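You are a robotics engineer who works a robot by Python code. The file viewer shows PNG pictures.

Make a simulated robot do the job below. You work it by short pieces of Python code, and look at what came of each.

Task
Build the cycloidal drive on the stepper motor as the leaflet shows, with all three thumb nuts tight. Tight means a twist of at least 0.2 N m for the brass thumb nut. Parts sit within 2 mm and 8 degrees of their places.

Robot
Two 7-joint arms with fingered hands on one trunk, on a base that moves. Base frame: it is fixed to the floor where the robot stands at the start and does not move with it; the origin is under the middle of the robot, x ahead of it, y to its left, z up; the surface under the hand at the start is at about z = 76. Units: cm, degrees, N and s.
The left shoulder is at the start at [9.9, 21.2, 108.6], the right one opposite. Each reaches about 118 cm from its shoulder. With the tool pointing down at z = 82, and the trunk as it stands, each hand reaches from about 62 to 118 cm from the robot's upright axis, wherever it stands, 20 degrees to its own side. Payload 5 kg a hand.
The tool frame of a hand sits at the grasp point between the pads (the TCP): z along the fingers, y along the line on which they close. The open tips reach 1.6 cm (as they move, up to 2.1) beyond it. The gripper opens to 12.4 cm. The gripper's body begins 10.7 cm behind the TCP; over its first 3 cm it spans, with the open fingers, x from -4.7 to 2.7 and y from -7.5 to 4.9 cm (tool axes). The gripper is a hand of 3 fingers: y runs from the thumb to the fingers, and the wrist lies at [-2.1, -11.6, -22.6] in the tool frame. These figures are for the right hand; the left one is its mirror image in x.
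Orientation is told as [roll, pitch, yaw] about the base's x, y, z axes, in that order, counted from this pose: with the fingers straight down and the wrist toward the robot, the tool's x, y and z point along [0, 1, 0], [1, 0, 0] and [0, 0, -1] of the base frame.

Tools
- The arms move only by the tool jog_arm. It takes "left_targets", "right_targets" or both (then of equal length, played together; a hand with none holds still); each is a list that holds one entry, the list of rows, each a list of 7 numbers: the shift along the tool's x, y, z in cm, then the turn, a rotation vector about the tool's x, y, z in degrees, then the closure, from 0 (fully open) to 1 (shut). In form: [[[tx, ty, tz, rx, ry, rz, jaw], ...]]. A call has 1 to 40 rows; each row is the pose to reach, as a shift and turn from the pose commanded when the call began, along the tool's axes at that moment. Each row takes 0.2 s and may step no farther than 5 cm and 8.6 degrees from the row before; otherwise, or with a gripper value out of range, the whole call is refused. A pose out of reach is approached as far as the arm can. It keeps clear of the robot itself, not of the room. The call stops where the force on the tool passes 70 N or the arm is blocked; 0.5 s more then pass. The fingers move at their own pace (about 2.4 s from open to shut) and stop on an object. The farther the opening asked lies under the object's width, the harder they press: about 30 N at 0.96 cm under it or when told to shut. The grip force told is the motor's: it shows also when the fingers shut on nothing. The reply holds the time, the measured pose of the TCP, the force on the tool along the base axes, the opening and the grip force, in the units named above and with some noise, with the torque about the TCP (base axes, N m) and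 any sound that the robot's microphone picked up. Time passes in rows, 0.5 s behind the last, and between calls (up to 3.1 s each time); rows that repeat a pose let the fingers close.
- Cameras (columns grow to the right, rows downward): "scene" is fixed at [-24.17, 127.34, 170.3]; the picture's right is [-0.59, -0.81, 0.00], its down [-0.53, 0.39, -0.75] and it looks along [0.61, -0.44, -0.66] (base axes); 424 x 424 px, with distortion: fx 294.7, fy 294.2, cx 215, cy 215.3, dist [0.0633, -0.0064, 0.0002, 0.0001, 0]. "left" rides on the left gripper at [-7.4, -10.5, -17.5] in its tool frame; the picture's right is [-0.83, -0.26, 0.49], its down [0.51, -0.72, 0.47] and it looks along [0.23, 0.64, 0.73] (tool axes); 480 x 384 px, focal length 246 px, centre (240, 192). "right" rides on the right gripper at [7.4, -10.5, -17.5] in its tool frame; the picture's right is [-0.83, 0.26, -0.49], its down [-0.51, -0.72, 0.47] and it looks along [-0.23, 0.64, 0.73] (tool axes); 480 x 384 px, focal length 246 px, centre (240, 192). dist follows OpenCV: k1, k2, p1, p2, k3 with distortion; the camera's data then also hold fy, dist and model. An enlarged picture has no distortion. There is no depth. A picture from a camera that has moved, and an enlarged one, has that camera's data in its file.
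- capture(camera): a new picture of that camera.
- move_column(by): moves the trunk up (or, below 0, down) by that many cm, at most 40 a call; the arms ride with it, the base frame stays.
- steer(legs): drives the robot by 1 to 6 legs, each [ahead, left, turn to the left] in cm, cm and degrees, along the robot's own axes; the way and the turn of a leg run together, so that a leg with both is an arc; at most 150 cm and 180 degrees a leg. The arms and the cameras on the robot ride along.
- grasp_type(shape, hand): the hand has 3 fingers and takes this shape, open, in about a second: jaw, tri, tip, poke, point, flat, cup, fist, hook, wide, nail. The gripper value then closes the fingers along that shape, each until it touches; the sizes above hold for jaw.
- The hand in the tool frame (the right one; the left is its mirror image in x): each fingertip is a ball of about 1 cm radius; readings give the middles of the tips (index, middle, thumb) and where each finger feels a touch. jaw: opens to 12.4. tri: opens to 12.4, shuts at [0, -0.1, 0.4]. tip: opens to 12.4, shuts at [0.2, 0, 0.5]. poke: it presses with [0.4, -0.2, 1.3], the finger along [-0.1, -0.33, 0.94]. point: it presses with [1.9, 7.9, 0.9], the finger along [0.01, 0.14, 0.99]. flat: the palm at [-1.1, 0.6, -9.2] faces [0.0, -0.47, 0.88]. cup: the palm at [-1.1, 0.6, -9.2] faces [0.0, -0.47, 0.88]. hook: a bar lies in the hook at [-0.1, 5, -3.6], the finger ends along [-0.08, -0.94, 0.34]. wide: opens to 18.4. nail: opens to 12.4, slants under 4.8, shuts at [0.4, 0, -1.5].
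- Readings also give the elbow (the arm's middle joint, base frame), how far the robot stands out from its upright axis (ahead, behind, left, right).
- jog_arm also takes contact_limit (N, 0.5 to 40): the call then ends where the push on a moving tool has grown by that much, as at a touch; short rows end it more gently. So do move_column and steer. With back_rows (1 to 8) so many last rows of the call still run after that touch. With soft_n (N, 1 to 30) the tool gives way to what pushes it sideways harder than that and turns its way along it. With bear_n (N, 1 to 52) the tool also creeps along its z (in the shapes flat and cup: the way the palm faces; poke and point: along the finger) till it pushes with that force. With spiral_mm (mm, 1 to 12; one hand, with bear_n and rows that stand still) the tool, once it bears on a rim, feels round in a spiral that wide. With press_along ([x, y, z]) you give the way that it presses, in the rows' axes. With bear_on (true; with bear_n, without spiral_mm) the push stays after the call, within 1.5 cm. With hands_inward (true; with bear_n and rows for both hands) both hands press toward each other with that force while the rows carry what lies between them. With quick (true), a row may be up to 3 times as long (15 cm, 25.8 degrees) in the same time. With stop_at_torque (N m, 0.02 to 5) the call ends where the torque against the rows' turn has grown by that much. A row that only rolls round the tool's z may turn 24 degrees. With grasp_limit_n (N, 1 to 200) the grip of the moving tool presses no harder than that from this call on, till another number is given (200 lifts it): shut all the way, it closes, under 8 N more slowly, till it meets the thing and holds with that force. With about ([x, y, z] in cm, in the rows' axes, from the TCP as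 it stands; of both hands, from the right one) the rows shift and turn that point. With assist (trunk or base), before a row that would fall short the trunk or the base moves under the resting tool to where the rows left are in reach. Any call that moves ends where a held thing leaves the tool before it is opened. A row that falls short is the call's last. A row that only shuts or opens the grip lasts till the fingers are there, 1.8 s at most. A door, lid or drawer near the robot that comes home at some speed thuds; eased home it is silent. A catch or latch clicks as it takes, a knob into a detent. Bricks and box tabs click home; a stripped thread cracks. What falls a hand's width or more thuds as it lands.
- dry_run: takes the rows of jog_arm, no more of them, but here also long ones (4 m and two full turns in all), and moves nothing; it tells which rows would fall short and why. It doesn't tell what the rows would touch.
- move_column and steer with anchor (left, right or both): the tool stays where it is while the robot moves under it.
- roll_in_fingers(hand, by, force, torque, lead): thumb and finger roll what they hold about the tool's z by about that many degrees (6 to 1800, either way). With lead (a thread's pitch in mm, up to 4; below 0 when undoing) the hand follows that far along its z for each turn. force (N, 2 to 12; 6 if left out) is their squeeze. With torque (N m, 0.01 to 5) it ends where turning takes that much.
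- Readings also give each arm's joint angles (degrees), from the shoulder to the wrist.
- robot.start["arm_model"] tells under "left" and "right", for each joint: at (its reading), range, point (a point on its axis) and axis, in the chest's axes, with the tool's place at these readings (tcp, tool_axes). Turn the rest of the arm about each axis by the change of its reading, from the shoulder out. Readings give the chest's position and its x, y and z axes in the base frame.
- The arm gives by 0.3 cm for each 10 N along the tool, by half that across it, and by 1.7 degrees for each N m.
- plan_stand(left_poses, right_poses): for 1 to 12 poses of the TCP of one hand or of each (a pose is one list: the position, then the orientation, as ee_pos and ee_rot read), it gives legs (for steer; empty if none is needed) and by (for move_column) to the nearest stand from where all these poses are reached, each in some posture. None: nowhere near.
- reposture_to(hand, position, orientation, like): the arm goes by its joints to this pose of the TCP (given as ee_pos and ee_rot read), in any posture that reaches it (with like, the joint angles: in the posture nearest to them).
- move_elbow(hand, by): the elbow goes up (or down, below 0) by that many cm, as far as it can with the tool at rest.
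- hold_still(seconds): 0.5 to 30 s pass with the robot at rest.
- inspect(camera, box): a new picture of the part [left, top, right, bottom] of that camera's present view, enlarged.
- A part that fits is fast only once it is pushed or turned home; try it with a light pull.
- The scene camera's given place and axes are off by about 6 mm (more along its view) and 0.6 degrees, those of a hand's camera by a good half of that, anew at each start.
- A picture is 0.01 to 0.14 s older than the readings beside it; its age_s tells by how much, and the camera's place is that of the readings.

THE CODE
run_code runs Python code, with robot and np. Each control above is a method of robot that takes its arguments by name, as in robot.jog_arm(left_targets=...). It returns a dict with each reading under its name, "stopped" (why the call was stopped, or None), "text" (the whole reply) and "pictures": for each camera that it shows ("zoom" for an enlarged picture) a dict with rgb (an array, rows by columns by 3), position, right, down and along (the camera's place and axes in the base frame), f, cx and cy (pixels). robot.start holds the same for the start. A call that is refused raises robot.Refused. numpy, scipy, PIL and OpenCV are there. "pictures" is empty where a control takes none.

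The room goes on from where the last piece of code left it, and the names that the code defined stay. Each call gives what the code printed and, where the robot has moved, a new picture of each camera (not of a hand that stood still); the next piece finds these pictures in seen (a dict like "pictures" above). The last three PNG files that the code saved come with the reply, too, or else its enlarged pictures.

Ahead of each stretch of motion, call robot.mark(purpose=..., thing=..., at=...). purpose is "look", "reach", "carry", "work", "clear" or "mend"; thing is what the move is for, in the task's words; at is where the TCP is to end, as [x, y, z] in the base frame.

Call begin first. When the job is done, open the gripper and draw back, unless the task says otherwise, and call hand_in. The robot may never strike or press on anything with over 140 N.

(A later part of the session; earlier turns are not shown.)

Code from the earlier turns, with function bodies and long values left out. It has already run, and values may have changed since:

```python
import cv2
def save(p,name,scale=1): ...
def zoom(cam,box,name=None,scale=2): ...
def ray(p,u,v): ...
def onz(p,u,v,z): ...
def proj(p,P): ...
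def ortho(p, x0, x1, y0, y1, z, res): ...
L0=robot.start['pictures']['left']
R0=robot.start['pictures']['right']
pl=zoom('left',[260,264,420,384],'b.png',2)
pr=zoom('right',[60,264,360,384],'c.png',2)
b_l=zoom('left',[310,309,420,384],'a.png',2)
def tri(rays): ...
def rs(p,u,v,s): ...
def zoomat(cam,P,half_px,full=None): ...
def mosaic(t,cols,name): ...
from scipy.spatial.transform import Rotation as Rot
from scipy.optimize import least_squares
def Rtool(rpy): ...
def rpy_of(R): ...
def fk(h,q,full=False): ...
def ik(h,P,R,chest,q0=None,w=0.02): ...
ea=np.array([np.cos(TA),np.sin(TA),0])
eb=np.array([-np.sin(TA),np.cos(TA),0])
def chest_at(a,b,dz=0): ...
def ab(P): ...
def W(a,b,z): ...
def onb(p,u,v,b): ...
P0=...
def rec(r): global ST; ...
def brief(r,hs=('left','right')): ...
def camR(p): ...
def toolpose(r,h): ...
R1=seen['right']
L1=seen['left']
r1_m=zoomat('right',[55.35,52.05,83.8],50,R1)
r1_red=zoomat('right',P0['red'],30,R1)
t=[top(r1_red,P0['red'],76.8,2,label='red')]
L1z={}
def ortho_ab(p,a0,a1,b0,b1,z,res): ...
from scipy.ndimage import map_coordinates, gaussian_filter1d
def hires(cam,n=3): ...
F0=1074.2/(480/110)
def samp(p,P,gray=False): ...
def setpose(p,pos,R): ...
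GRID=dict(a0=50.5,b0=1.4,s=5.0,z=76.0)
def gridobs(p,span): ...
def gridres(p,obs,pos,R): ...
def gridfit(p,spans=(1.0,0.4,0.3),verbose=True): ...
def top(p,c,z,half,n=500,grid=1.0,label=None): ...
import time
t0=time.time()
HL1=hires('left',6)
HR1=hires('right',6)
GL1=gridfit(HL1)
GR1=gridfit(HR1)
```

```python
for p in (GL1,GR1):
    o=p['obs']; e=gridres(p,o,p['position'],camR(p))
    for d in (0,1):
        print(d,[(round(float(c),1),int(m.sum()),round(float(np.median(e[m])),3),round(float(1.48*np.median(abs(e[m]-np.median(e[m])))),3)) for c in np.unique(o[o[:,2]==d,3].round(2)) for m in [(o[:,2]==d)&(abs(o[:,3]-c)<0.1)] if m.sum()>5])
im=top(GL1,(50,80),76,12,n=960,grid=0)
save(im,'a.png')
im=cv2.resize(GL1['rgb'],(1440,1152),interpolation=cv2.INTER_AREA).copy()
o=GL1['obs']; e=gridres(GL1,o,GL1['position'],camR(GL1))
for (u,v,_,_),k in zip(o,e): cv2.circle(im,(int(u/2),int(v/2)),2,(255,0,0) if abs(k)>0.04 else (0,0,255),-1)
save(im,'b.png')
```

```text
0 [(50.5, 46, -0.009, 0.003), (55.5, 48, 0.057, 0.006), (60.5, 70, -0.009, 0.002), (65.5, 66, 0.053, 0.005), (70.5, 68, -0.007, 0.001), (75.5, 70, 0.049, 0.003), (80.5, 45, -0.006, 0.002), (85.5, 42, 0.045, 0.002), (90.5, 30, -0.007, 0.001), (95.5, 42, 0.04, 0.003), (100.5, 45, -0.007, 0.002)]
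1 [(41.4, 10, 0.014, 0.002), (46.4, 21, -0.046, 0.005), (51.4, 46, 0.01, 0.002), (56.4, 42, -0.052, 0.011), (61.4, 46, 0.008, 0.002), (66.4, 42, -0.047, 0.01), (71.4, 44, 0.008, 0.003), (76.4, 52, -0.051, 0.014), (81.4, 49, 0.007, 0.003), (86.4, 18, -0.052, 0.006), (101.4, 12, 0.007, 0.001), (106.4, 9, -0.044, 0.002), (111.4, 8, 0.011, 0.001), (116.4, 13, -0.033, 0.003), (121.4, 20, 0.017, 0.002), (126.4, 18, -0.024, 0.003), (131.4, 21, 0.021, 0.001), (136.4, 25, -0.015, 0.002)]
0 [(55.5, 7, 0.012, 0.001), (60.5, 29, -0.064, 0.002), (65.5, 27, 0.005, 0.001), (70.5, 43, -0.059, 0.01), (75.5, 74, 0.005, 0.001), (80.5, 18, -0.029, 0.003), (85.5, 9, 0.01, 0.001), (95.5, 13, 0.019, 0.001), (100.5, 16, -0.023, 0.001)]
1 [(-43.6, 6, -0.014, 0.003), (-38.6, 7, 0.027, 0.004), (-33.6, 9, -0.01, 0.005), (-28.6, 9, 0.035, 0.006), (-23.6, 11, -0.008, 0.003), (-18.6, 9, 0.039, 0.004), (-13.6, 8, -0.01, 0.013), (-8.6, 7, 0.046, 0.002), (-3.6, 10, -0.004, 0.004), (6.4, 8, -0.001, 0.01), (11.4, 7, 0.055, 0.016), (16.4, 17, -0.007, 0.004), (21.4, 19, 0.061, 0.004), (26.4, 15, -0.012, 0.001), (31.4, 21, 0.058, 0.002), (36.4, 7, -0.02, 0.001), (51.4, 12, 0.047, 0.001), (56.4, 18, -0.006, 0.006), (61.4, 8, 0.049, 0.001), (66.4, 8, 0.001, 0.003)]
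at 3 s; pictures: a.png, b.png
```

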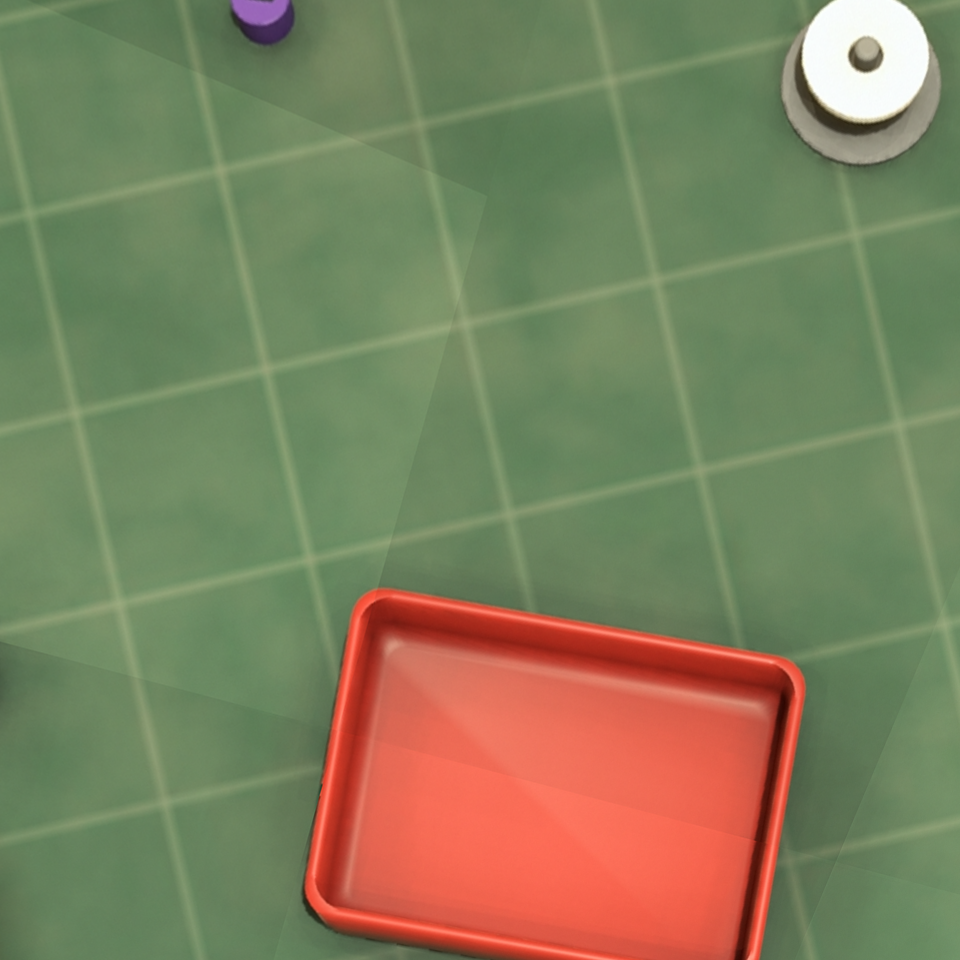

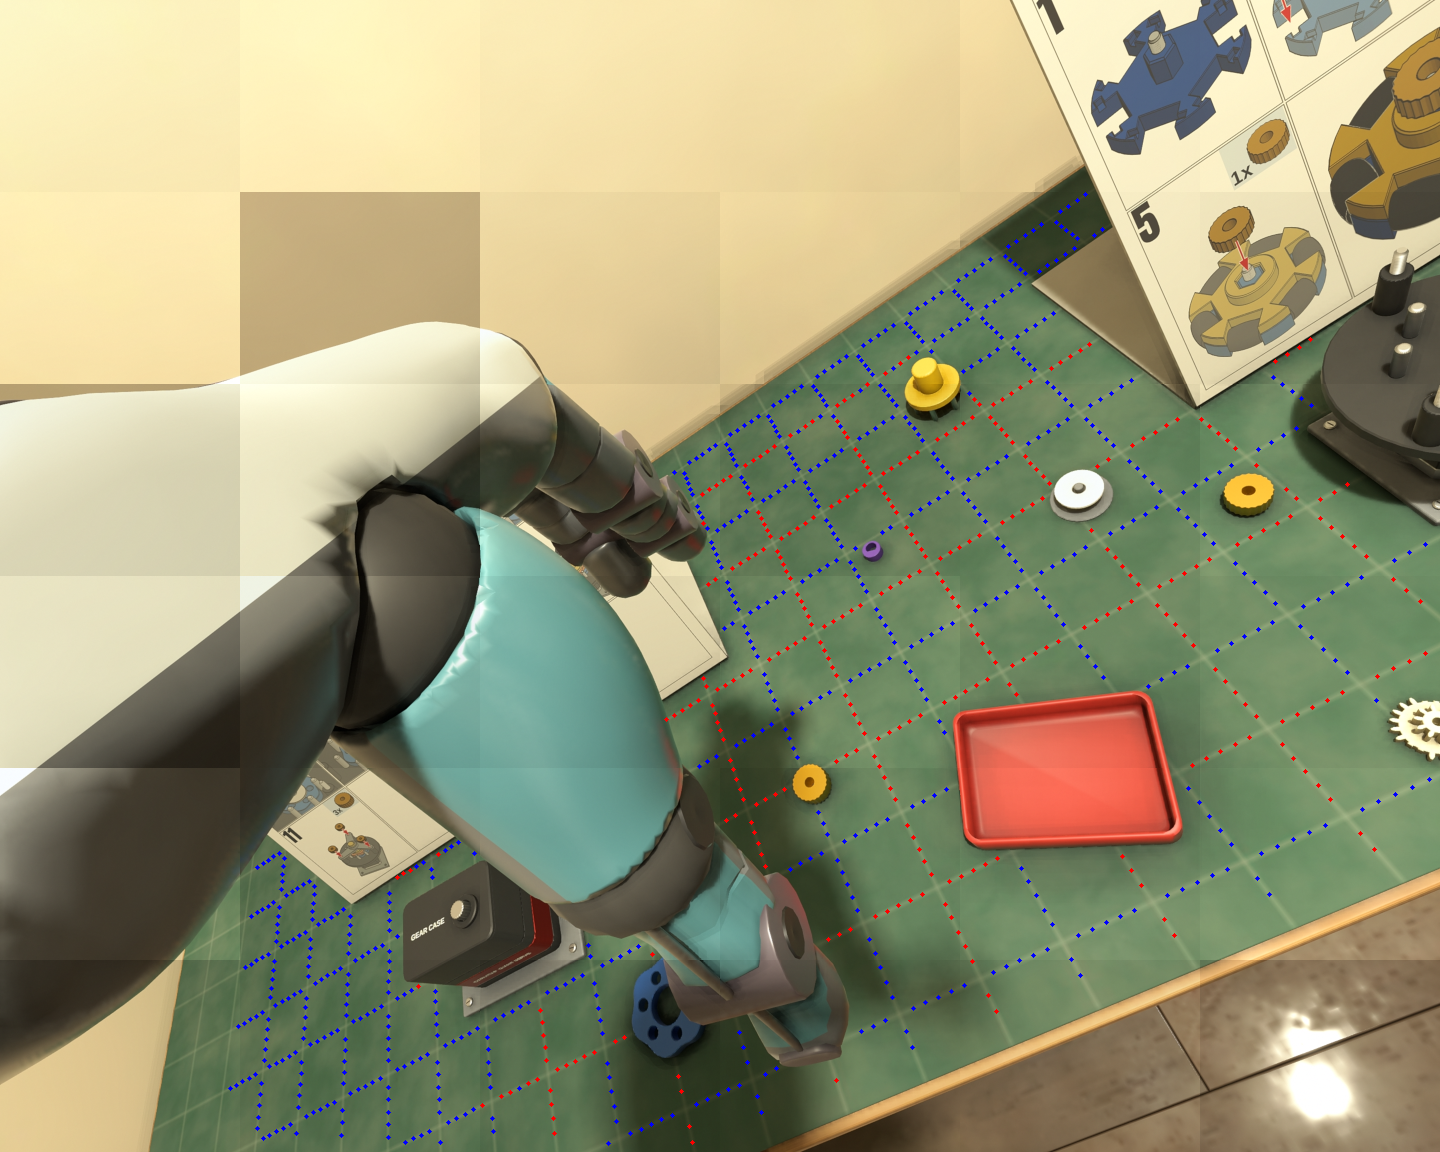

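```python
ODD=[0.105,-0.105]
def gridres(p,obs,pos,R,odd=None):
    odd=ODD if odd is None else odd
    D=np.c_[(obs[:,0]-p['cx'])/p['f'],(obs[:,1]-p['cy'])/p['f'],np.ones(len(obs))]@R.T
    t=(GRID['z']-pos[2])/D[:,2]; X=pos+D*t[:,None]
    isa=obs[:,2]==0
    k=np.round((obs[:,3]-np.where(isa,GRID['a0'],GRID['b0']))/5).astype(int)%2
    return (np.where(isa,X@ea,X@eb)-obs[:,3]-k*np.where(isa,odd[0],odd[1]))*30/np.linalg.norm(X-pos,axis=1)
for p in (GL1,GR1):
    def f(x): 
        q=dict(p); q['f']=p['f']*(1+x[8])
        return gridres(q,p['obs'],p['position']+x[:3],Rot.from_rotvec(x[3:6]).as_matrix()@camR(p),x[6:8])
    s=least_squares(f,np.r_[np.zeros(6),ODD,0],loss='cauchy',f_scale=0.01); print(s.x.round(5).tolist(),1.48*np.median(abs(s.fun)))
GL1=gridfit(GL1,(0.3,0.3));GR1=gridfit(GR1,(0.3,0.3))
```

```text
[0.01006, 0.03189, 0.00974, -0.00066, -1e-05, -0.0004, 0.11084, -0.11053, -1e-05] 0.0010735393874691814
[0.23419, -0.05497, 0.05571, -0.00028, 0.00261, 8e-05, 0.11087, -0.11168, -6e-05] 0.0012303470448376723
grid n 1074 sd 0.0019 inl 1.00 pos [ 28.065  75.888 123.58 ] +- [0.001 0.001 0.001] dpos [ 0.195  0.248 -0.59 ] drot [-0.273  0.383 -0.398]
grid n 490 sd 0.0022 inl 0.98 pos [ 50.477  41.016 121.442] +- [0.002 0.001 0.001] dpos [ 0.317 -0.284 -0.008] drot [ 0.311  0.164 -0.051]
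at 3 s; pictures: none, as the robot has not moved
```

```python
ODD=[0.111,-0.111]
GL1=gridfit(GL1,(0.3,));GR1=gridfit(GR1,(0.3,))
def prep(p):
    q=dict(p); q['nom']=(np.array(p['position']),Rot.from_matrix(camR(p)).as_matrix()); return q
GL0=gridfit(prep(pl)); GR0=gridfit(prep(pr))
Gbl=setpose(b_l,GL0['position'],camR(GL0))
def edges(p,c,r,span=0.12,angs=None,n=72,sign=0,chan=None,thr=4,sig=2.0):
    th=np.radians(np.linspace(0,360,n,endpoint=False) if angs is None else angs)
    rr=np.arange(-span,span+1e-9,0.004)+(np.asarray(r)[:,None] if np.ndim(r) else r)*np.ones((len(th),1))
    U=np.c_[np.cos(th),np.sin(th),0*th]
    P=np.array(c)+U[:,None,:]*rr[:,:,None]
    I=samp(p,P)
    G=gaussian_filter1d(I,sig,axis=1,order=1,mode='nearest')
    g=np.linalg.norm(G,axis=2) if chan is None else (G@np.array(chan,float))
    out=[]
    for i in range(len(th)):
        if I[i].max(1).min()==0: continue
        k=np.argmax(g[i,2:-2])+2
        if g[i,k]<thr*0.1 or k in (2,rr.shape[1]-3): continue
        y0,y1,y2=g[i,k-1:k+2]; dk=0.5*(y0-y2)/(y0-2*y1+y2-1e-9)
        out.append(proj(p,np.array(c)+U[i]*(rr[i,k]+dk*0.004))[0])
    return np.array(out).reshape(-1,2)
def back(p,uv,z):
    D=np.c_[(uv[:,0]-p['cx'])/p['f'],(uv[:,1]-p['cy'])/p['f'],np.ones(len(uv))]@camR(p).T
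    return p['position']+D*((z-p['position'][2])/D[:,2])[:,None]
def fitcirc(views,c,r,fixz=False,fixr=False,spans=(0.15,0.08,0.05),angs=None,**kw):
    x=np.r_[c,r].astype(float); x0=x.copy()
    for sp in spans:
        E=[edges(p,x[:3],x[3],sp,angs=None if angs is None else angs[i],**kw) for i,p in enumerate(views)]
        def f(y):
            return np.concatenate([np.linalg.norm(back(p,e,y[2])[:,:2]-y[:2],axis=1)-y[3] for p,e in zip(views,E) if len(e)]+[[(y[2]-x0[2])*(100 if fixz else 0.001),(y[3]-x0[3])*(100 if fixr else 0.001)]])
        s=least_squares(f,x,loss='cauchy',f_scale=sp/6); x=s.x
    e=s.fun[:-2]
    return x,round(float(1.48*np.median(abs(e))),4),round(float(np.mean(abs(e)<0.02)),2)
def drawc(im,c0,half,c,r,col=(255,0,255)):
    n=im.shape[0]; k=n/(2*half)
    cv2.circle(im,(int(((c0[1]-c[1])*k+n/2-.5)*16),int(((c0[0]-c[0])*k+n/2-.5)*16)),int(r*k*16),col,1,cv2.LINE_AA,4)
mosaic([top(p,(55.4,52.05),z,6.5,n=650,label=str(z)) for p,z in ((GR1,83.5),(Gbl,83.5),(GL1,83.5))],3,'a.png')
```

```text
grid n 1074 sd 0.0011 inl 1.00 pos [ 28.069  75.887 123.581] +- [0. 0. 0.] dpos [ 0.199  0.247 -0.589] drot [-0.274  0.384 -0.398]
grid n 490 sd 0.0012 inl 0.98 pos [ 50.484  41.015 121.444] +- [0.001 0.    0.001] dpos [ 0.324 -0.285 -0.006] drot [ 0.31   0.169 -0.051]
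grid n 64 sd 0.0025 inl 1.00 pos [ 55.569  45.71  123.513] +- [0.065 0.032 0.015] dpos [-0.131  0.07  -0.707] drot [-0.007  0.009 -0.312]
grid n 240 sd 0.0048 inl 1.00 pos [ 70.454   6.986 121.407] +- [0.011 0.005 0.006] dpos [ 0.294 -0.494  0.027] drot [0.339 0.086 0.022]
at 3 s; pictures: a.png
```

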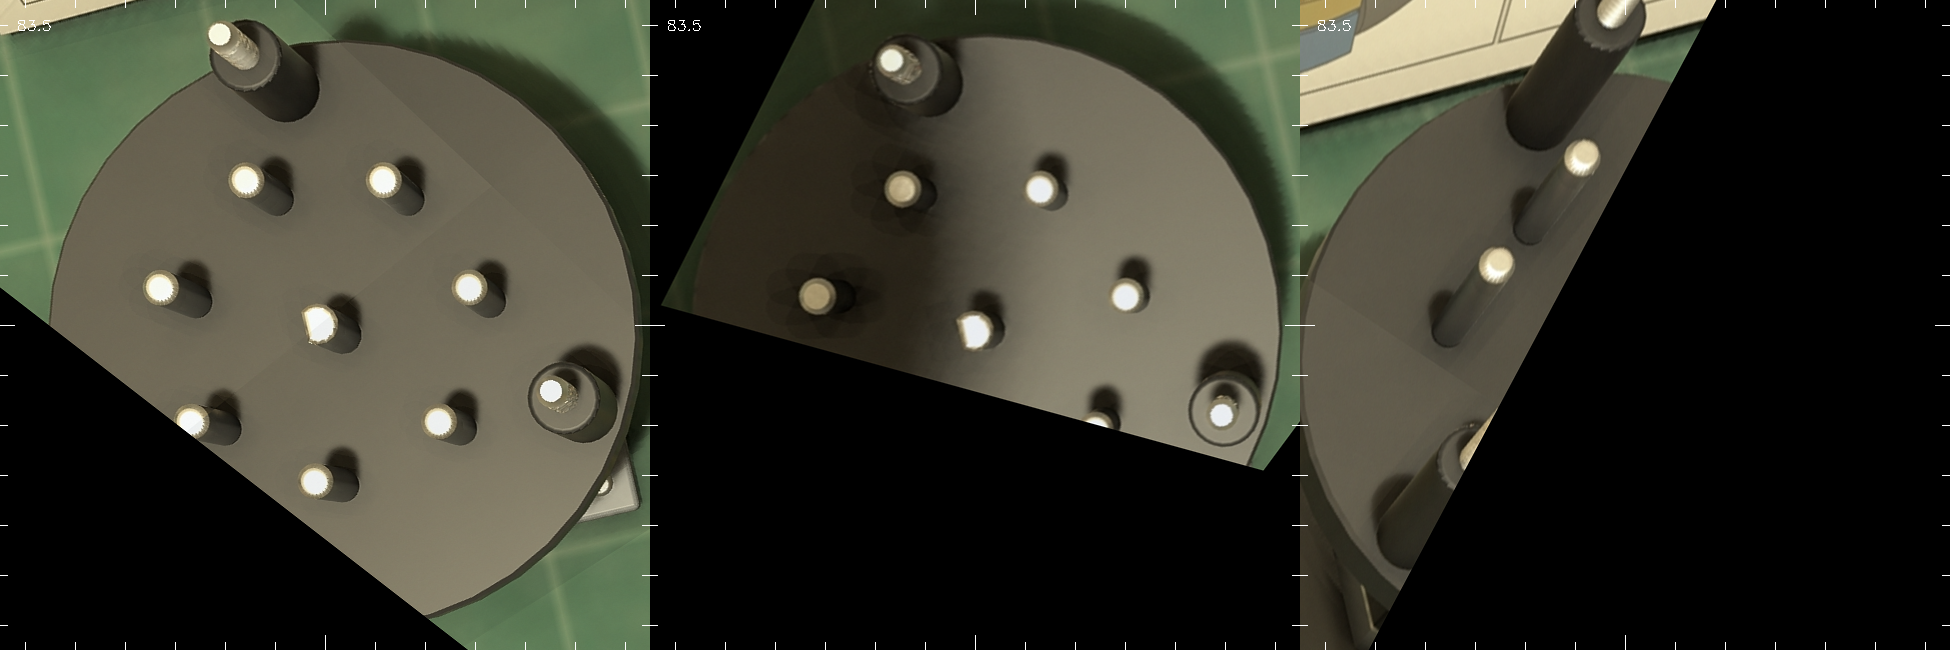

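```python
def frompx(c0,half,n,u,v,z): k=2*half/n; return np.array([c0[0]+half-v*k,c0[1]+half-u*k,z])
def relift(p,P,z): o=p['position']; return o+(P-o)*(z-o[2])/(P[2]-o[2])
pinpx=[(246,180),(161,287),(191,421),(315,481),(438,422),(469,286),(383,180)]
PINS=[]
for i,(u,v) in enumerate(pinpx):
    c=relift(GR1,frompx((55.4,52.05),6.5,650,u,v,83.5),84.3)
    vs=[GR1]+([GL1] if i<2 else [])+([Gbl] if i in(0,1,5,6) else [])
    x,sd,inl=fitcirc(vs,c,0.24,fixz=(len(vs)==1),spans=(0.08,0.05,0.04),chan=(0,0,-1)); PINS.append(x); print(i,x,sd,inl)
PINS=np.array(PINS)
mosaic([top(p,(55.3,51.9),84.3,1,n=500,grid=0.1) for p in (GR1,Gbl)]+[top(p,PINS[0],84.3,1,n=500,grid=0.1) for p in (GR1,GL1)],2,'a.png')
```

```text
0 [58.123 53.356 84.392  0.26 ] 0.0166 0.68
1 [56.021 55.028 84.387  0.26 ] 0.0176 0.68
2 [53.399 54.462 84.3    0.262] 0.0059 0.94
3 [52.235 52.029 84.3    0.258] 0.0068 0.96
4 [53.407 49.602 84.3    0.258] 0.0064 0.97
5 [55.955 48.935 84.691  0.257] 0.0114 0.8
6 [58.041 50.591 84.716  0.261] 0.0138 0.83
at 3 s; pictures: a.png
```

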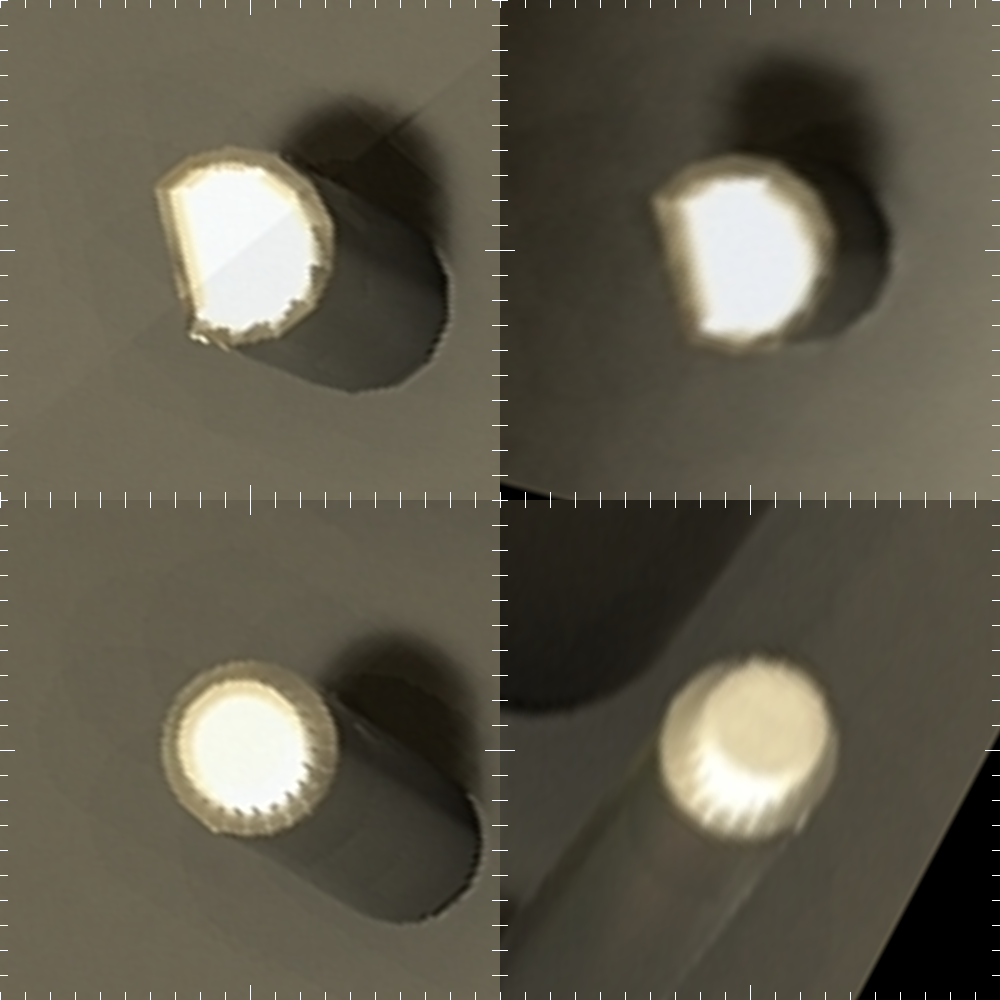

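```python
PINS2=[]
for i in range(7):
    c=relift(GR1,PINS[i,:3],84.3) if i not in (5,6) else relift(GR1,frompx((55.4,52.05),6.5,650,*pinpx[i],83.5),84.3)
    vs=[GR1]+([GL1] if i<2 else [])
    x,sd,inl=fitcirc(vs,c,0.35,fixz=(len(vs)==1),spans=(0.05,0.04,0.04),chan=(-1,0,0)); PINS2.append(x); print(i,x,sd,inl)
PINS2=np.array(PINS2)
def f(x): 
    th=np.radians(x[3]+np.arange(7)*360/7); return (PINS2[:,:2]-x[:2]-x[2]*np.c_[np.cos(th),np.sin(th)]).ravel()
s=least_squares(f,[55.3,52,3.1,26]); print(s.x,s.fun); RING=s.x
MC=RING[:2].copy()
print('plate',fitcirc([GR1,GL1],[*MC,82.5],6.1,spans=(0.25,0.1,0.05)))
t=[top(GR1,MC,z,6.5,n=650,label=str(z)) for z in (82.5,85.3)]
mosaic(t,2,'a.png')
t=[]
for k,v,z,h in [('red',GR1,76.8,1.5),('purple',GL1,76.8,2),('washer',GL1,77.6,3),('nutB',GL1,77.2,2),('nutA',GL1,77.2,2),('hub',GL1,78.3,4),('hub',GR1,78.3,4),('bear2',GR1,76.8,2),('bear2',GR0,76.8,2)]:
    t.append(top(v,P0[k],z,h,n=400,label=f'{k} {z} {h}'))
mosaic(t,3,'b.png')
```

```text
0 [58.133 53.36  84.297  0.35 ] 0.0048 0.95
1 [56.027 55.035 84.295  0.35 ] 0.0046 0.93
2 [53.404 54.432 84.3    0.35 ] 0.0036 1.0
3 [52.239 52.008 84.3    0.349] 0.0033 0.97
4 [53.41  49.585 84.3    0.35 ] 0.0041 0.97
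5 [56.032 48.988 84.3    0.349] 0.003 1.0
6 [58.134 50.667 84.3    0.35 ] 0.0036 1.0
[55.34  52.011  3.101 25.766] [ 0.001  0.001  0.     0.    -0.    -0.001 -0.    -0.     0.001  0.001 -0.001 -0.001 -0.001 -0.001]
plate (array([55.35 , 52.059, 82.31 ,  6.041]), 0.0106, 0.83)
at 3 s; pictures: a.png, b.png
```

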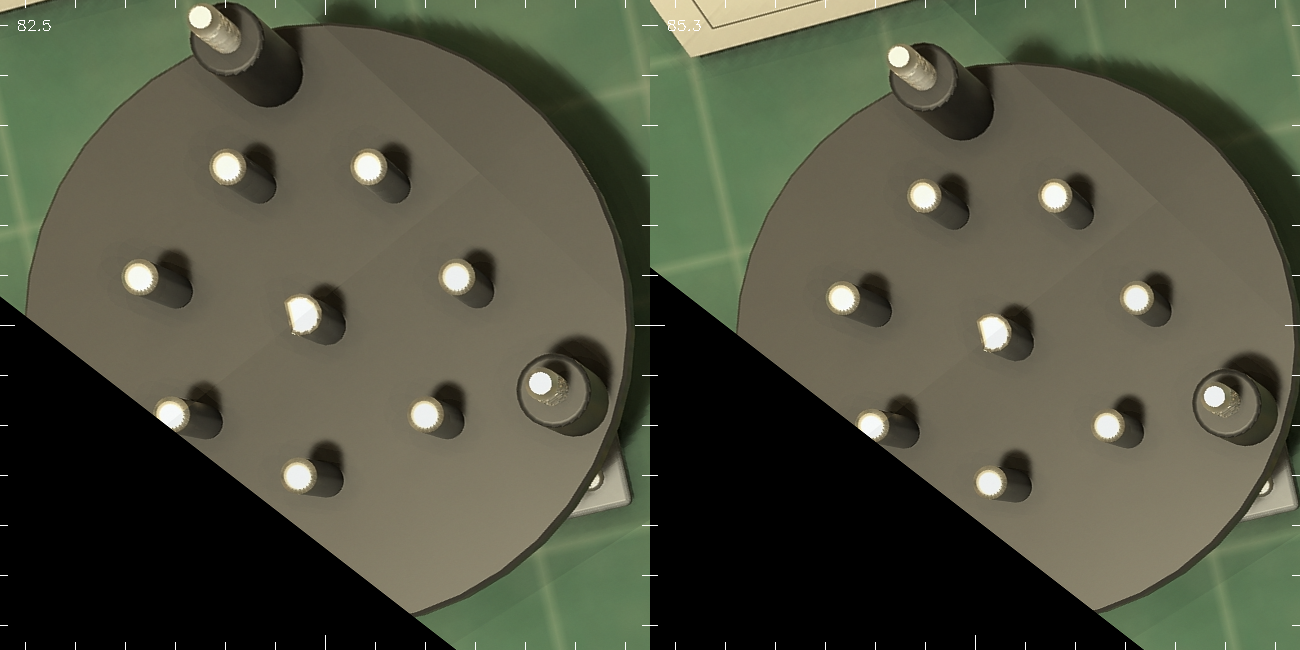

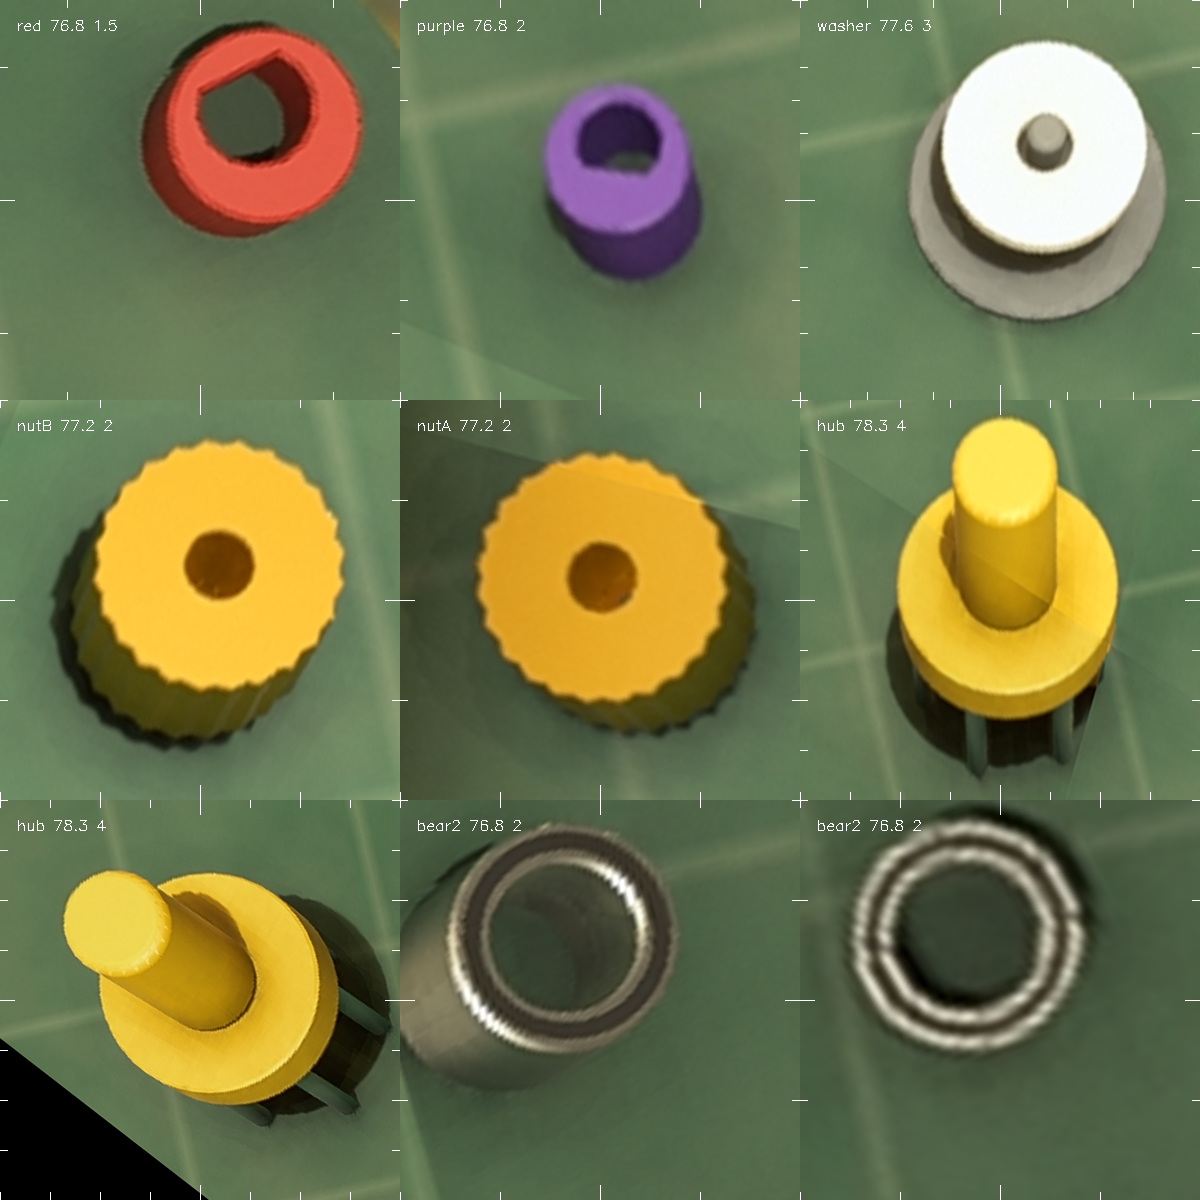

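```python
from scipy.spatial.transform import Slerp
CAL=[]   # (hand, reading P, reading R, nominal cam pose, fitted cam pose)
def addcal(h,r,g,w=1.0): CAL.append((h,*toolpose(r,h),g['nom'],(np.array(g['position']),camR(g)),w))
addcal('left',ST,GL1);addcal('right',ST,GR1);addcal('right',robot.start,GR0)
NOM={'right':(np.array([7.4,-10.5,-17.5]),Rot.from_matrix(np.array([[-0.8295,0.262,-0.4933],[-0.5083,-0.721,0.4713],[-0.2322,0.6417,0.731]]).T).as_matrix()),
     'left':(np.array([-7.4,-10.5,-17.5]),Rot.from_matrix(np.array([[-0.8295,-0.262,0.4933],[0.5083,-0.721,0.4713],[0.2322,0.6417,0.731]]).T).as_matrix())}
def rv(x): return Rot.from_rotvec(x).as_matrix()
def lg(R): return Rot.from_matrix(R).as_rotvec()
def calibrate(verbose=True):
    global MOUNT,GB
    C0=np.array([55,50,0.])
    def un(x):
        Rg=rv([0,0,x[3]]); tg=x[:3]+C0-Rg@C0
        M={h:(NOM[h][0]+x[4+12*i:7+12*i],rv(x[7+12*i:10+12*i])@NOM[h][1]) for i,h in enumerate(('left','right'))}
        N={h:(NOM[h][0]+x[10+12*i:13+12*i],rv(x[13+12*i:16+12*i])@NOM[h][1]) for i,h in enumerate(('left','right'))}
        return Rg,tg,M,N
    def f(x):
        Rg,tg,M,N=un(x); e=[]
        for h,P,R,(pn,Rn),(pc,Rc),w in CAL:
            Rt=Rc@M[h][1].T; Pt=pc-Rt@M[h][0]
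            e+=[w*(Rg@P+tg-Pt)/0.06,w*lg(Rg@R@Rt.T)/np.radians(0.08)]
            e+=[w*(Rg@pn+tg-(Pt+Rt@N[h][0]))/0.06,w*lg(Rg@Rn@(Rt@N[h][1]).T)/np.radians(0.08)]
        for i in range(2): e+=[x[4+12*i:7+12*i]/0.25,x[7+12*i:10+12*i]/np.radians(0.3),x[10+12*i:13+12*i]/0.03,x[13+12*i:16+12*i]/np.radians(0.1)]
        return np.concatenate(e)
    s=least_squares(f,np.zeros(28),loss='soft_l1',f_scale=2); Rg,tg,MOUNT,N=un(s.x); GB=(Rg,tg)
    sd=np.sqrt(np.diag(np.linalg.inv(s.jac.T@s.jac)))
    if verbose: print('G-base',s.x[:3],np.degrees(s.x[3]).round(3),'| L',s.x[4:7],'+-',sd[4:7],np.degrees(s.x[7:10]),'| R',s.x[16:19],'+-',sd[16:19],np.degrees(s.x[19:22]),'rms',np.sqrt(np.mean(s.fun**2)).round(2))
    return s
calibrate()
def toolG(g):
    h=g['cam']; Rt=camR(g)@MOUNT[h][1].T; return np.array(g['position'])-Rt@MOUNT[h][0],Rt
def readG(r,h):
    P,R=toolpose(r,h); return GB[0]@P+GB[1],GB[0]@R
def toB(P): return (GB[0].T@(np.array(P)-GB[1])).round(2).tolist()
CUR={'left':toolG(GL1),'right':toolG(GR1)}; JAW={'left':0.,'right':0.}
def Ry(yaw): return Rtool([0,0,yaw])
def plan(h,wps,jaw=None,v=4.0,w=7.0,blend=4.0,jaw_span=(0,1),nmin=2,n=None,acc=1.3):
    """wps: list of (pos, yaw or R or None). Returns world poses per row, corners rounded, speed eased."""
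    Ps=[CUR[h][0]]; Rs=[CUR[h][1]]
    for P,y in wps:
        Ps.append(np.array(P,float)); Rs.append(Rs[-1] if y is None else (Ry(y) if np.ndim(y)==0 else y))
    X=np.array([np.r_[P,np.degrees(lg(R@Rs[0].T))*v/w] for P,R in zip(Ps,Rs)])
    L=np.linalg.norm(np.diff(X,axis=0),axis=1)+1e-9; pts=[X[0]]
    for i in range(1,len(X)-1):
        b=blend[i-1] if np.ndim(blend) else blend
        d0=min(b,L[i-1]*0.5);d1=min(b,L[i]*0.5); A=X[i]+(X[i-1]-X[i])*d0/L[i-1];B=X[i]+(X[i+1]-X[i])*d1/L[i]
        for t in np.linspace(0,1,12): pts.append((1-t)**2*A+2*t*(1-t)*X[i]+t*t*B)
    pts.append(X[-1]); pts=np.array(pts); D=np.diff(pts,axis=0)
    s=np.r_[0,np.cumsum(np.maximum(np.linalg.norm(D[:,:3],axis=1),np.linalg.norm(D[:,3:],axis=1))+1e-9)]
    a=min(acc,v/2); N=max(nmin,1)
    def prof(N): k=np.arange(N); return np.minimum(np.minimum((k+0.7)*a,(N-k-0.5)*a),v)
    while prof(N).sum()<s[-1]: N+=1
    if n: N=max(N,n)
    u=np.cumsum(prof(N)); u=u/u[-1]
    Y=np.array([np.interp(u*s[-1],s,pts[:,k]) for k in range(6)]).T
    j1=JAW[h] if jaw is None else jaw; t=np.clip(((np.arange(N)+1)/N-jaw_span[0])/(jaw_span[1]-jaw_span[0]),0,1)
    return [(y[:3],rv(np.radians(y[3:]*w/v))@Rs[0],JAW[h]+(j1-JAW[h])*tt) for y,tt in zip(Y,t)]
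def rows_of(h,poses):
    P,R=CUR[h]; return [[[*map(float,R.T@(p-P)),*map(float,np.degrees(lg(R.T@r))),float(j)] for p,r,j in poses]]
def dry(**pl_):
    r=robot.dry_run(**{h+'_targets':rows_of(h,p) for h,p in pl_.items()}); print('dry',{h:len(p) for h,p in pl_.items()},r['text'].split('\n')[0:3]); return r
def run(left=None,right=None,quiet=False,**kw):
    pl_={h:list(p) for h,p in (('left',left),('right',right)) if p is not None}
    n=max(len(p) for p in pl_.values())
    for p in pl_.values(): p+= [p[-1]]*(n-len(p))
    r=rec(robot.jog_arm(**{h+'_targets':rows_of(h,p) for h,p in pl_.items()},**kw))
    for h,p in pl_.items():
        JAW[h]=p[-1][2]
        CUR[h]=readG(r,h) if (r['stopped'] or 'bear_n' in kw or 'soft_n' in kw) else (p[-1][0],p[-1][1])
    if not quiet:
        brief(r,tuple(pl_))
        extra={k:v for k,v in r.items() if k not in robot.start and k!='pictures'}
        if extra: print(extra)
    return r
def look(h,n=6,cal=True,sync=True):
    p=hires(h,n); pn,Rn=p['nom']
    Rt=GB[0]@Rn@NOM[h][1].T; Pt=GB[0]@(pn-Rn@NOM[h][1].T@NOM[h][0])+GB[1]
    g=gridfit(setpose(p,Pt+Rt@MOUNT[h][0],Rt@MOUNT[h][1]),(0.6,0.3,0.3))
    if cal: addcal(h,ST,g); calibrate()
    P,R=toolG(g); print(h,'tool in G',P,rpy_of(R),'| expected',CUR[h][0],rpy_of(CUR[h][1]))
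    if sync: CUR[h]=(P,R)
    return g
print(CUR)
c=frompx(P0['red'],1.5,400,263,122,76.8)
print(fitcirc([GR1],c,0.72,fixz=True,spans=(0.06,0.04),chan=(-1,0,0)))
RED=c
robot.mark(purpose='reach',thing='red cam',at=toB([58.5,27.9,75.6]))
r=rec(robot.grasp_type(shape='nail',hand='right')); print(r['text'])
for yaw in (-37,-12): dry(right=plan('right',[([58.3,28.0,81.5],yaw)],jaw=0.8))
```

```text
G-base [ 0.14  -0.279 -0.313] -0.198 | L [ 0.376 -0.013  0.347] +- [0.195 0.19  0.24 ] [ 0.441 -0.202  0.202] | R [-0.165  0.319 -0.348] +- [0.207 0.169 0.24 ] [ 0.045  0.307 -0.181] rms 0.75
{'left': (array([ 36.887,  84.959, 106.433]), array([[-0.209,  0.978,  0.   ],
       [ 0.978,  0.209,  0.   ],
       [ 0.   ,  0.   , -1.   ]])), 'right': (array([ 61.936,  36.07 , 103.584]), array([[-0.207,  0.978, -0.   ],
       [ 0.978,  0.207,  0.001],
       [ 0.001, -0.   , -1.   ]]))}
(array([58.45 , 27.883, 76.8  ,  0.72 ]), 0.0068, 0.92)
time: 3.8
left_ee_pos: [36.72, 85.17, 106.82]
left_ee_rot: [0.0, 0.0, 12.3]
left_contact_force: [-0.1, -0.3, 0.4]
left_ft_torque: [-0.01, 0.04, 0.01]
left_width: 12.36
left_gripper_force: 0.0
left_shape: jaw
left_fingertips: [[-0.9, 7.07, 0.46], [1.62, 7.14, 0.52], [-0.04, -7.18, 0.19]]
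left_joint angles: [79.7, 63.2, 1.5, 108.0, 66.6, -105.5, 16.0]
left_elbow: [-3.86, 87.66, 95.61]
right_ee_pos: [61.83, 36.34, 103.91]
right_ee_rot: [0.0, 0.0, 12.2]
right_contact_force: [0.3, 0.4, -0.8]
right_ft_torque: [0.0, 0.01, -0.05]
right_width: 11.64
right_gripper_force: 0.0
right_shape: nail
right_fingertips: [[0.02, 7.11, 0.31], [-1.29, -0.44, -5.06], [-0.04, -7.21, 0.24]]
right_joint angles: [106.9, 14.4, -40.5, 100.2, 34.9, -115.2, 47.1]
right_elbow: [43.59, 0.69, 96.08]
trunk travel left (down, up): [-27.5, 28.8]
robot x, y, heading: [-16.66, 19.26, 12.0]
stands out: [88.9, 29.7, 72.8, 39.4]
chest position: [-8.71, 20.98, 109.7]
chest axes: [[0.7892, 0.1706, -0.59], [-0.2113, 0.9774, 0.0], [0.5767, 0.1247, 0.8074]]
dry {'right': 10} ['every row is in reach', 'right fingertips at the last pose, as now bent (base frame): [[64.0, 24.0, 81.5], [57.2, 27.5, 86.9], [52.5, 32.6, 81.6]]']
dry {'right': 9} ['every row is in reach', 'right fingertips at the last pose, as now bent (base frame): [[65.2, 26.8, 81.5], [57.6, 27.1, 87.0], [51.2, 29.7, 81.6]]']
at 4 s; pictures: scene, right
```

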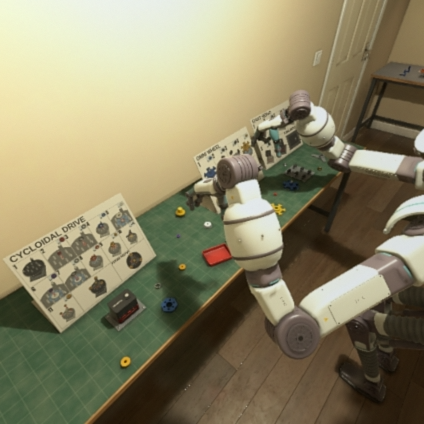

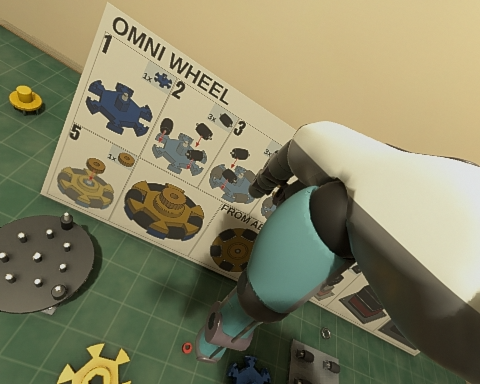

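```python
RED=np.array([58.45,27.883,76.8])
r=run(right=plan('right',[([58.0,28.0,88],-30),([58.2,27.55,79.5],-37.4)],jaw=0.78,jaw_span=(0,0.9),n=12))
GR2=look('right')
save(cv2.resize(GR2['rgb'],(1440,1152),interpolation=cv2.INTER_AREA),'a.png')
zoomat('scene',[58,28,84],22); save(zoomat('scene',[58,28,82],22),'b.png',2)
```

```text
t 8.7 stopped: None
right [58.17, 27.66, 79.72] [0.1, -0.1, -37.0] F [0.9, 0.6, 0.1] T [0.03, -0.02, 0.0] w 2.94 g 12.5 [[0.5, 2.13, -1.61], [-1.32, -0.5, -5.78], [0.36, -2.59, -1.72]]
{"right joints allow a turn about the tool's z of": [50.0, -280.0]}
grid n 245 sd 0.0025 inl 1.00 pos [54.504 39.2   97.335] +- [0.001 0.001 0.001] dpos [ 0.174 -0.68  -0.035] drot [ 0.244 -0.161 -0.083]
G-base [ 0.03  -0.27  -0.309] -0.188 | L [0.349 0.093 0.352] +- [0.096 0.104 0.241] [ 0.44  -0.202  0.212] | R [-0.184  0.431 -0.352] +- [0.076 0.072 0.241] [ 0.071  0.302 -0.149] rms 0.77
right tool in G [58.161 27.387 79.468] [  0.083   0.024 -37.244] | expected [58.2  27.55 79.5 ] [  0.    0.  -37.4]
at 9 s; pictures: scene, right, a.png, b.png
```

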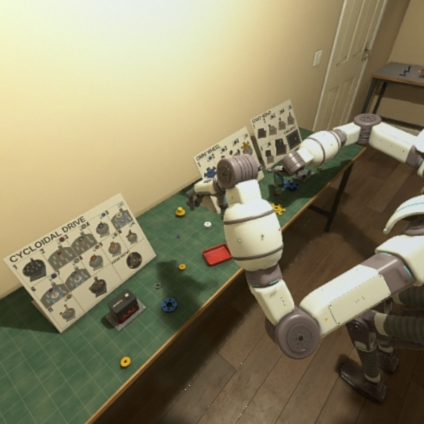

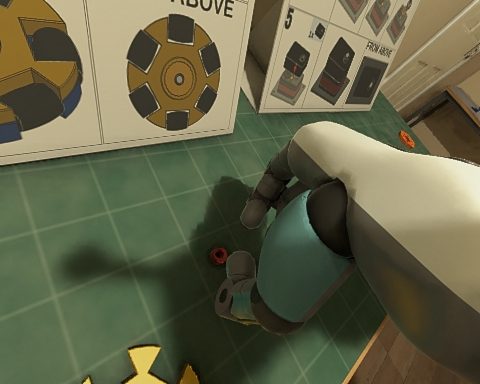

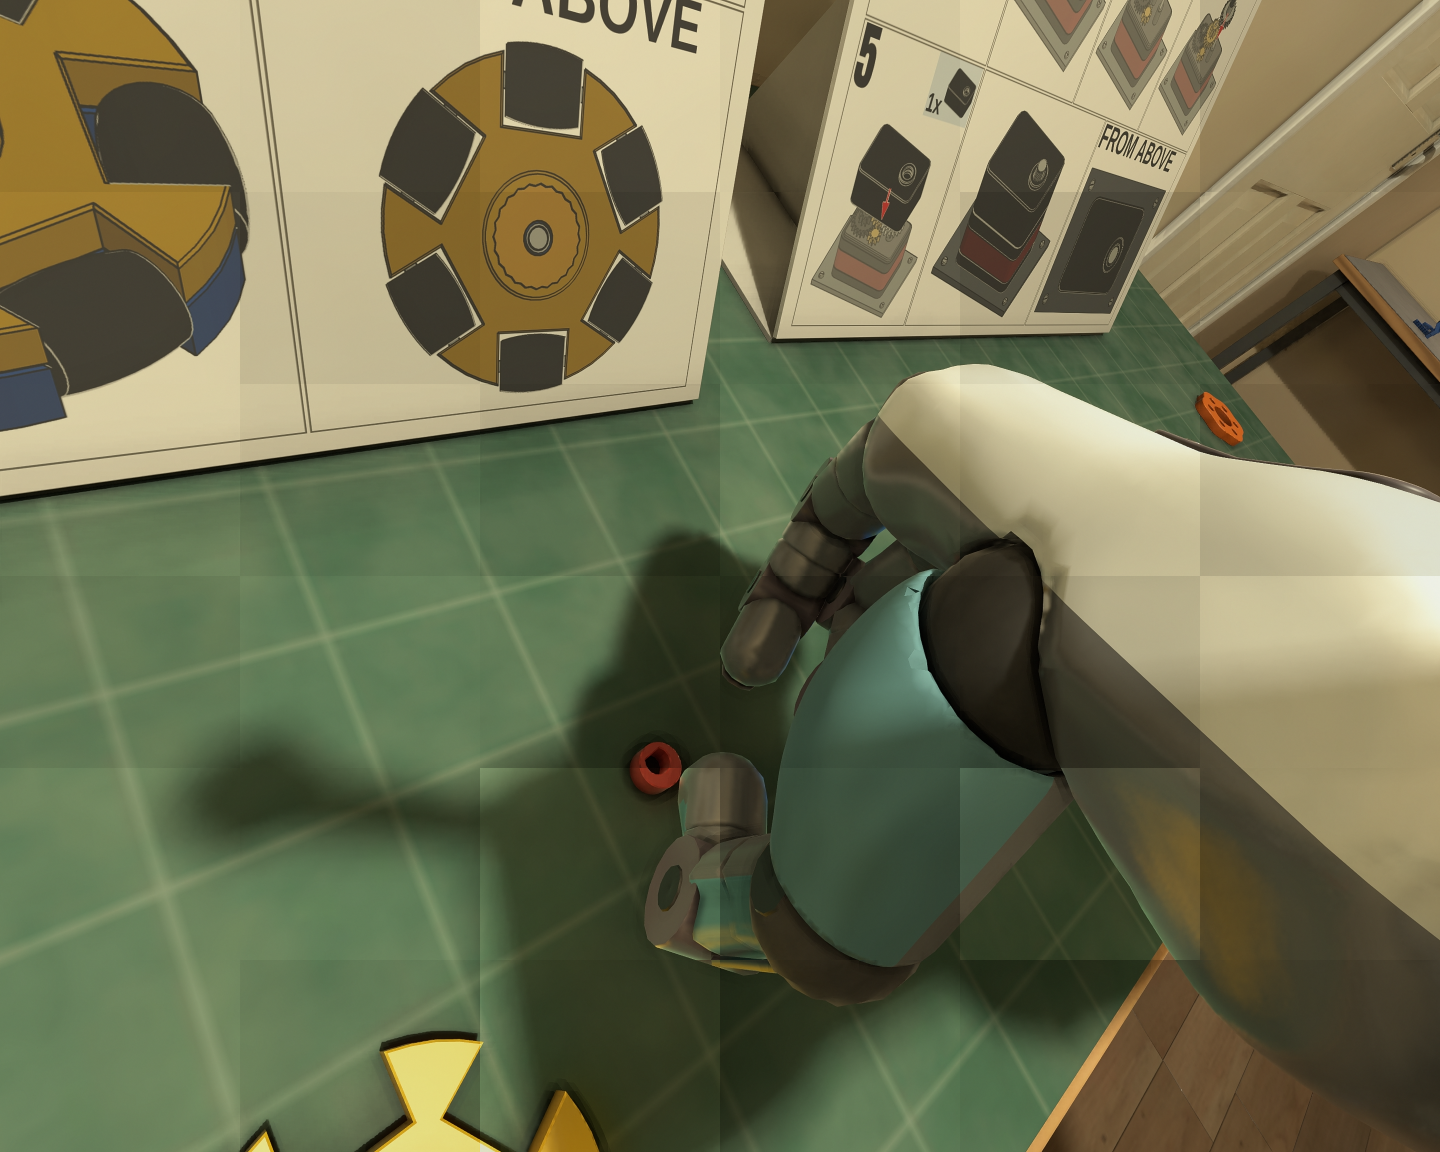

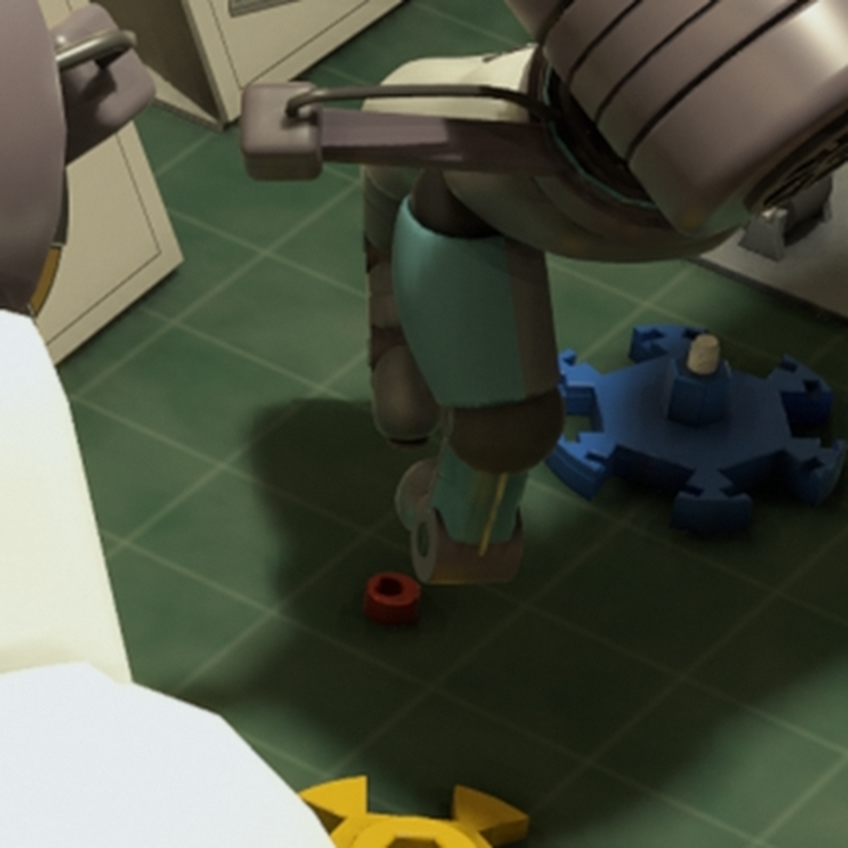

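```python
def tipsG(h,r=None,pose=None):
    r=ST if r is None else r; P,R=CUR[h] if pose is None else pose
    return P+np.array(r[h+'_fingertips'])@R.T
def crop(g,P,half,scale=2,tips=None,pts=(),gain=1.0,rad=1.0):
    u,v=proj(g,P)[0]; x0=int(u-half);y0=int(v-half)
    im=cv2.warpAffine(g['rgb'],np.array([[scale,0,-x0*scale+(scale-1)/2],[0,scale,-y0*scale+(scale-1)/2]],float),(int(2*half*scale),int(2*half*scale)),flags=cv2.INTER_CUBIC)
    if gain!=1: im=(255*(im/255.)**(1/gain)).astype(np.uint8)
    im=im.copy()
    def px(Q): return ((proj(g,Q)-[x0,y0])*scale-.5)
    if tips is not None:
        for T in tips:
            d=T-g['position']; D=np.linalg.norm(d); d/=D; e1=np.cross(d,[0,0,1.]);e1/=np.linalg.norm(e1);e2=np.cross(d,e1)
            th=np.linspace(0,2*np.pi,40)[:,None]
            cv2.polylines(im,[(px(T+rad*(np.cos(th)*e1+np.sin(th)*e2))*16).astype(np.int32)],True,(0,255,255),1,cv2.LINE_AA,4)
    for Q in pts:
        cv2.polylines(im,[(px(Q)*16).astype(np.int32)],False,(255,255,0),1,cv2.LINE_AA,4)
    return im
def ring(c,r,n=48): th=np.linspace(0,2*np.pi,n)[:,None]; return np.array(c)+r*np.c_[np.cos(th),np.sin(th),0*th]
T=tipsG('right'); print(T)
save(crop(GR2,T[[0,2]].mean(0)-[0,0,1],260,2,T[[0,2]],gain=1.8),'a.png')
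print(fitcirc([GR1,GR2],RED,0.72,spans=(0.06,0.04),chan=(-1,1,0)))
mosaic([top(GR2,RED,76.8,1,n=500,grid=0.1),top(GR1,RED,76.8,1,n=500,grid=0.1)],2,'b.png')
```

```text
[[60.159 26.493 81.078]
 [56.961 26.63  85.246]
 [56.316 29.238 81.19 ]]
(array([58.46 , 27.866, 76.782,  0.732]), 0.0034, 0.99)
at 9 s; pictures: a.png, b.png
```

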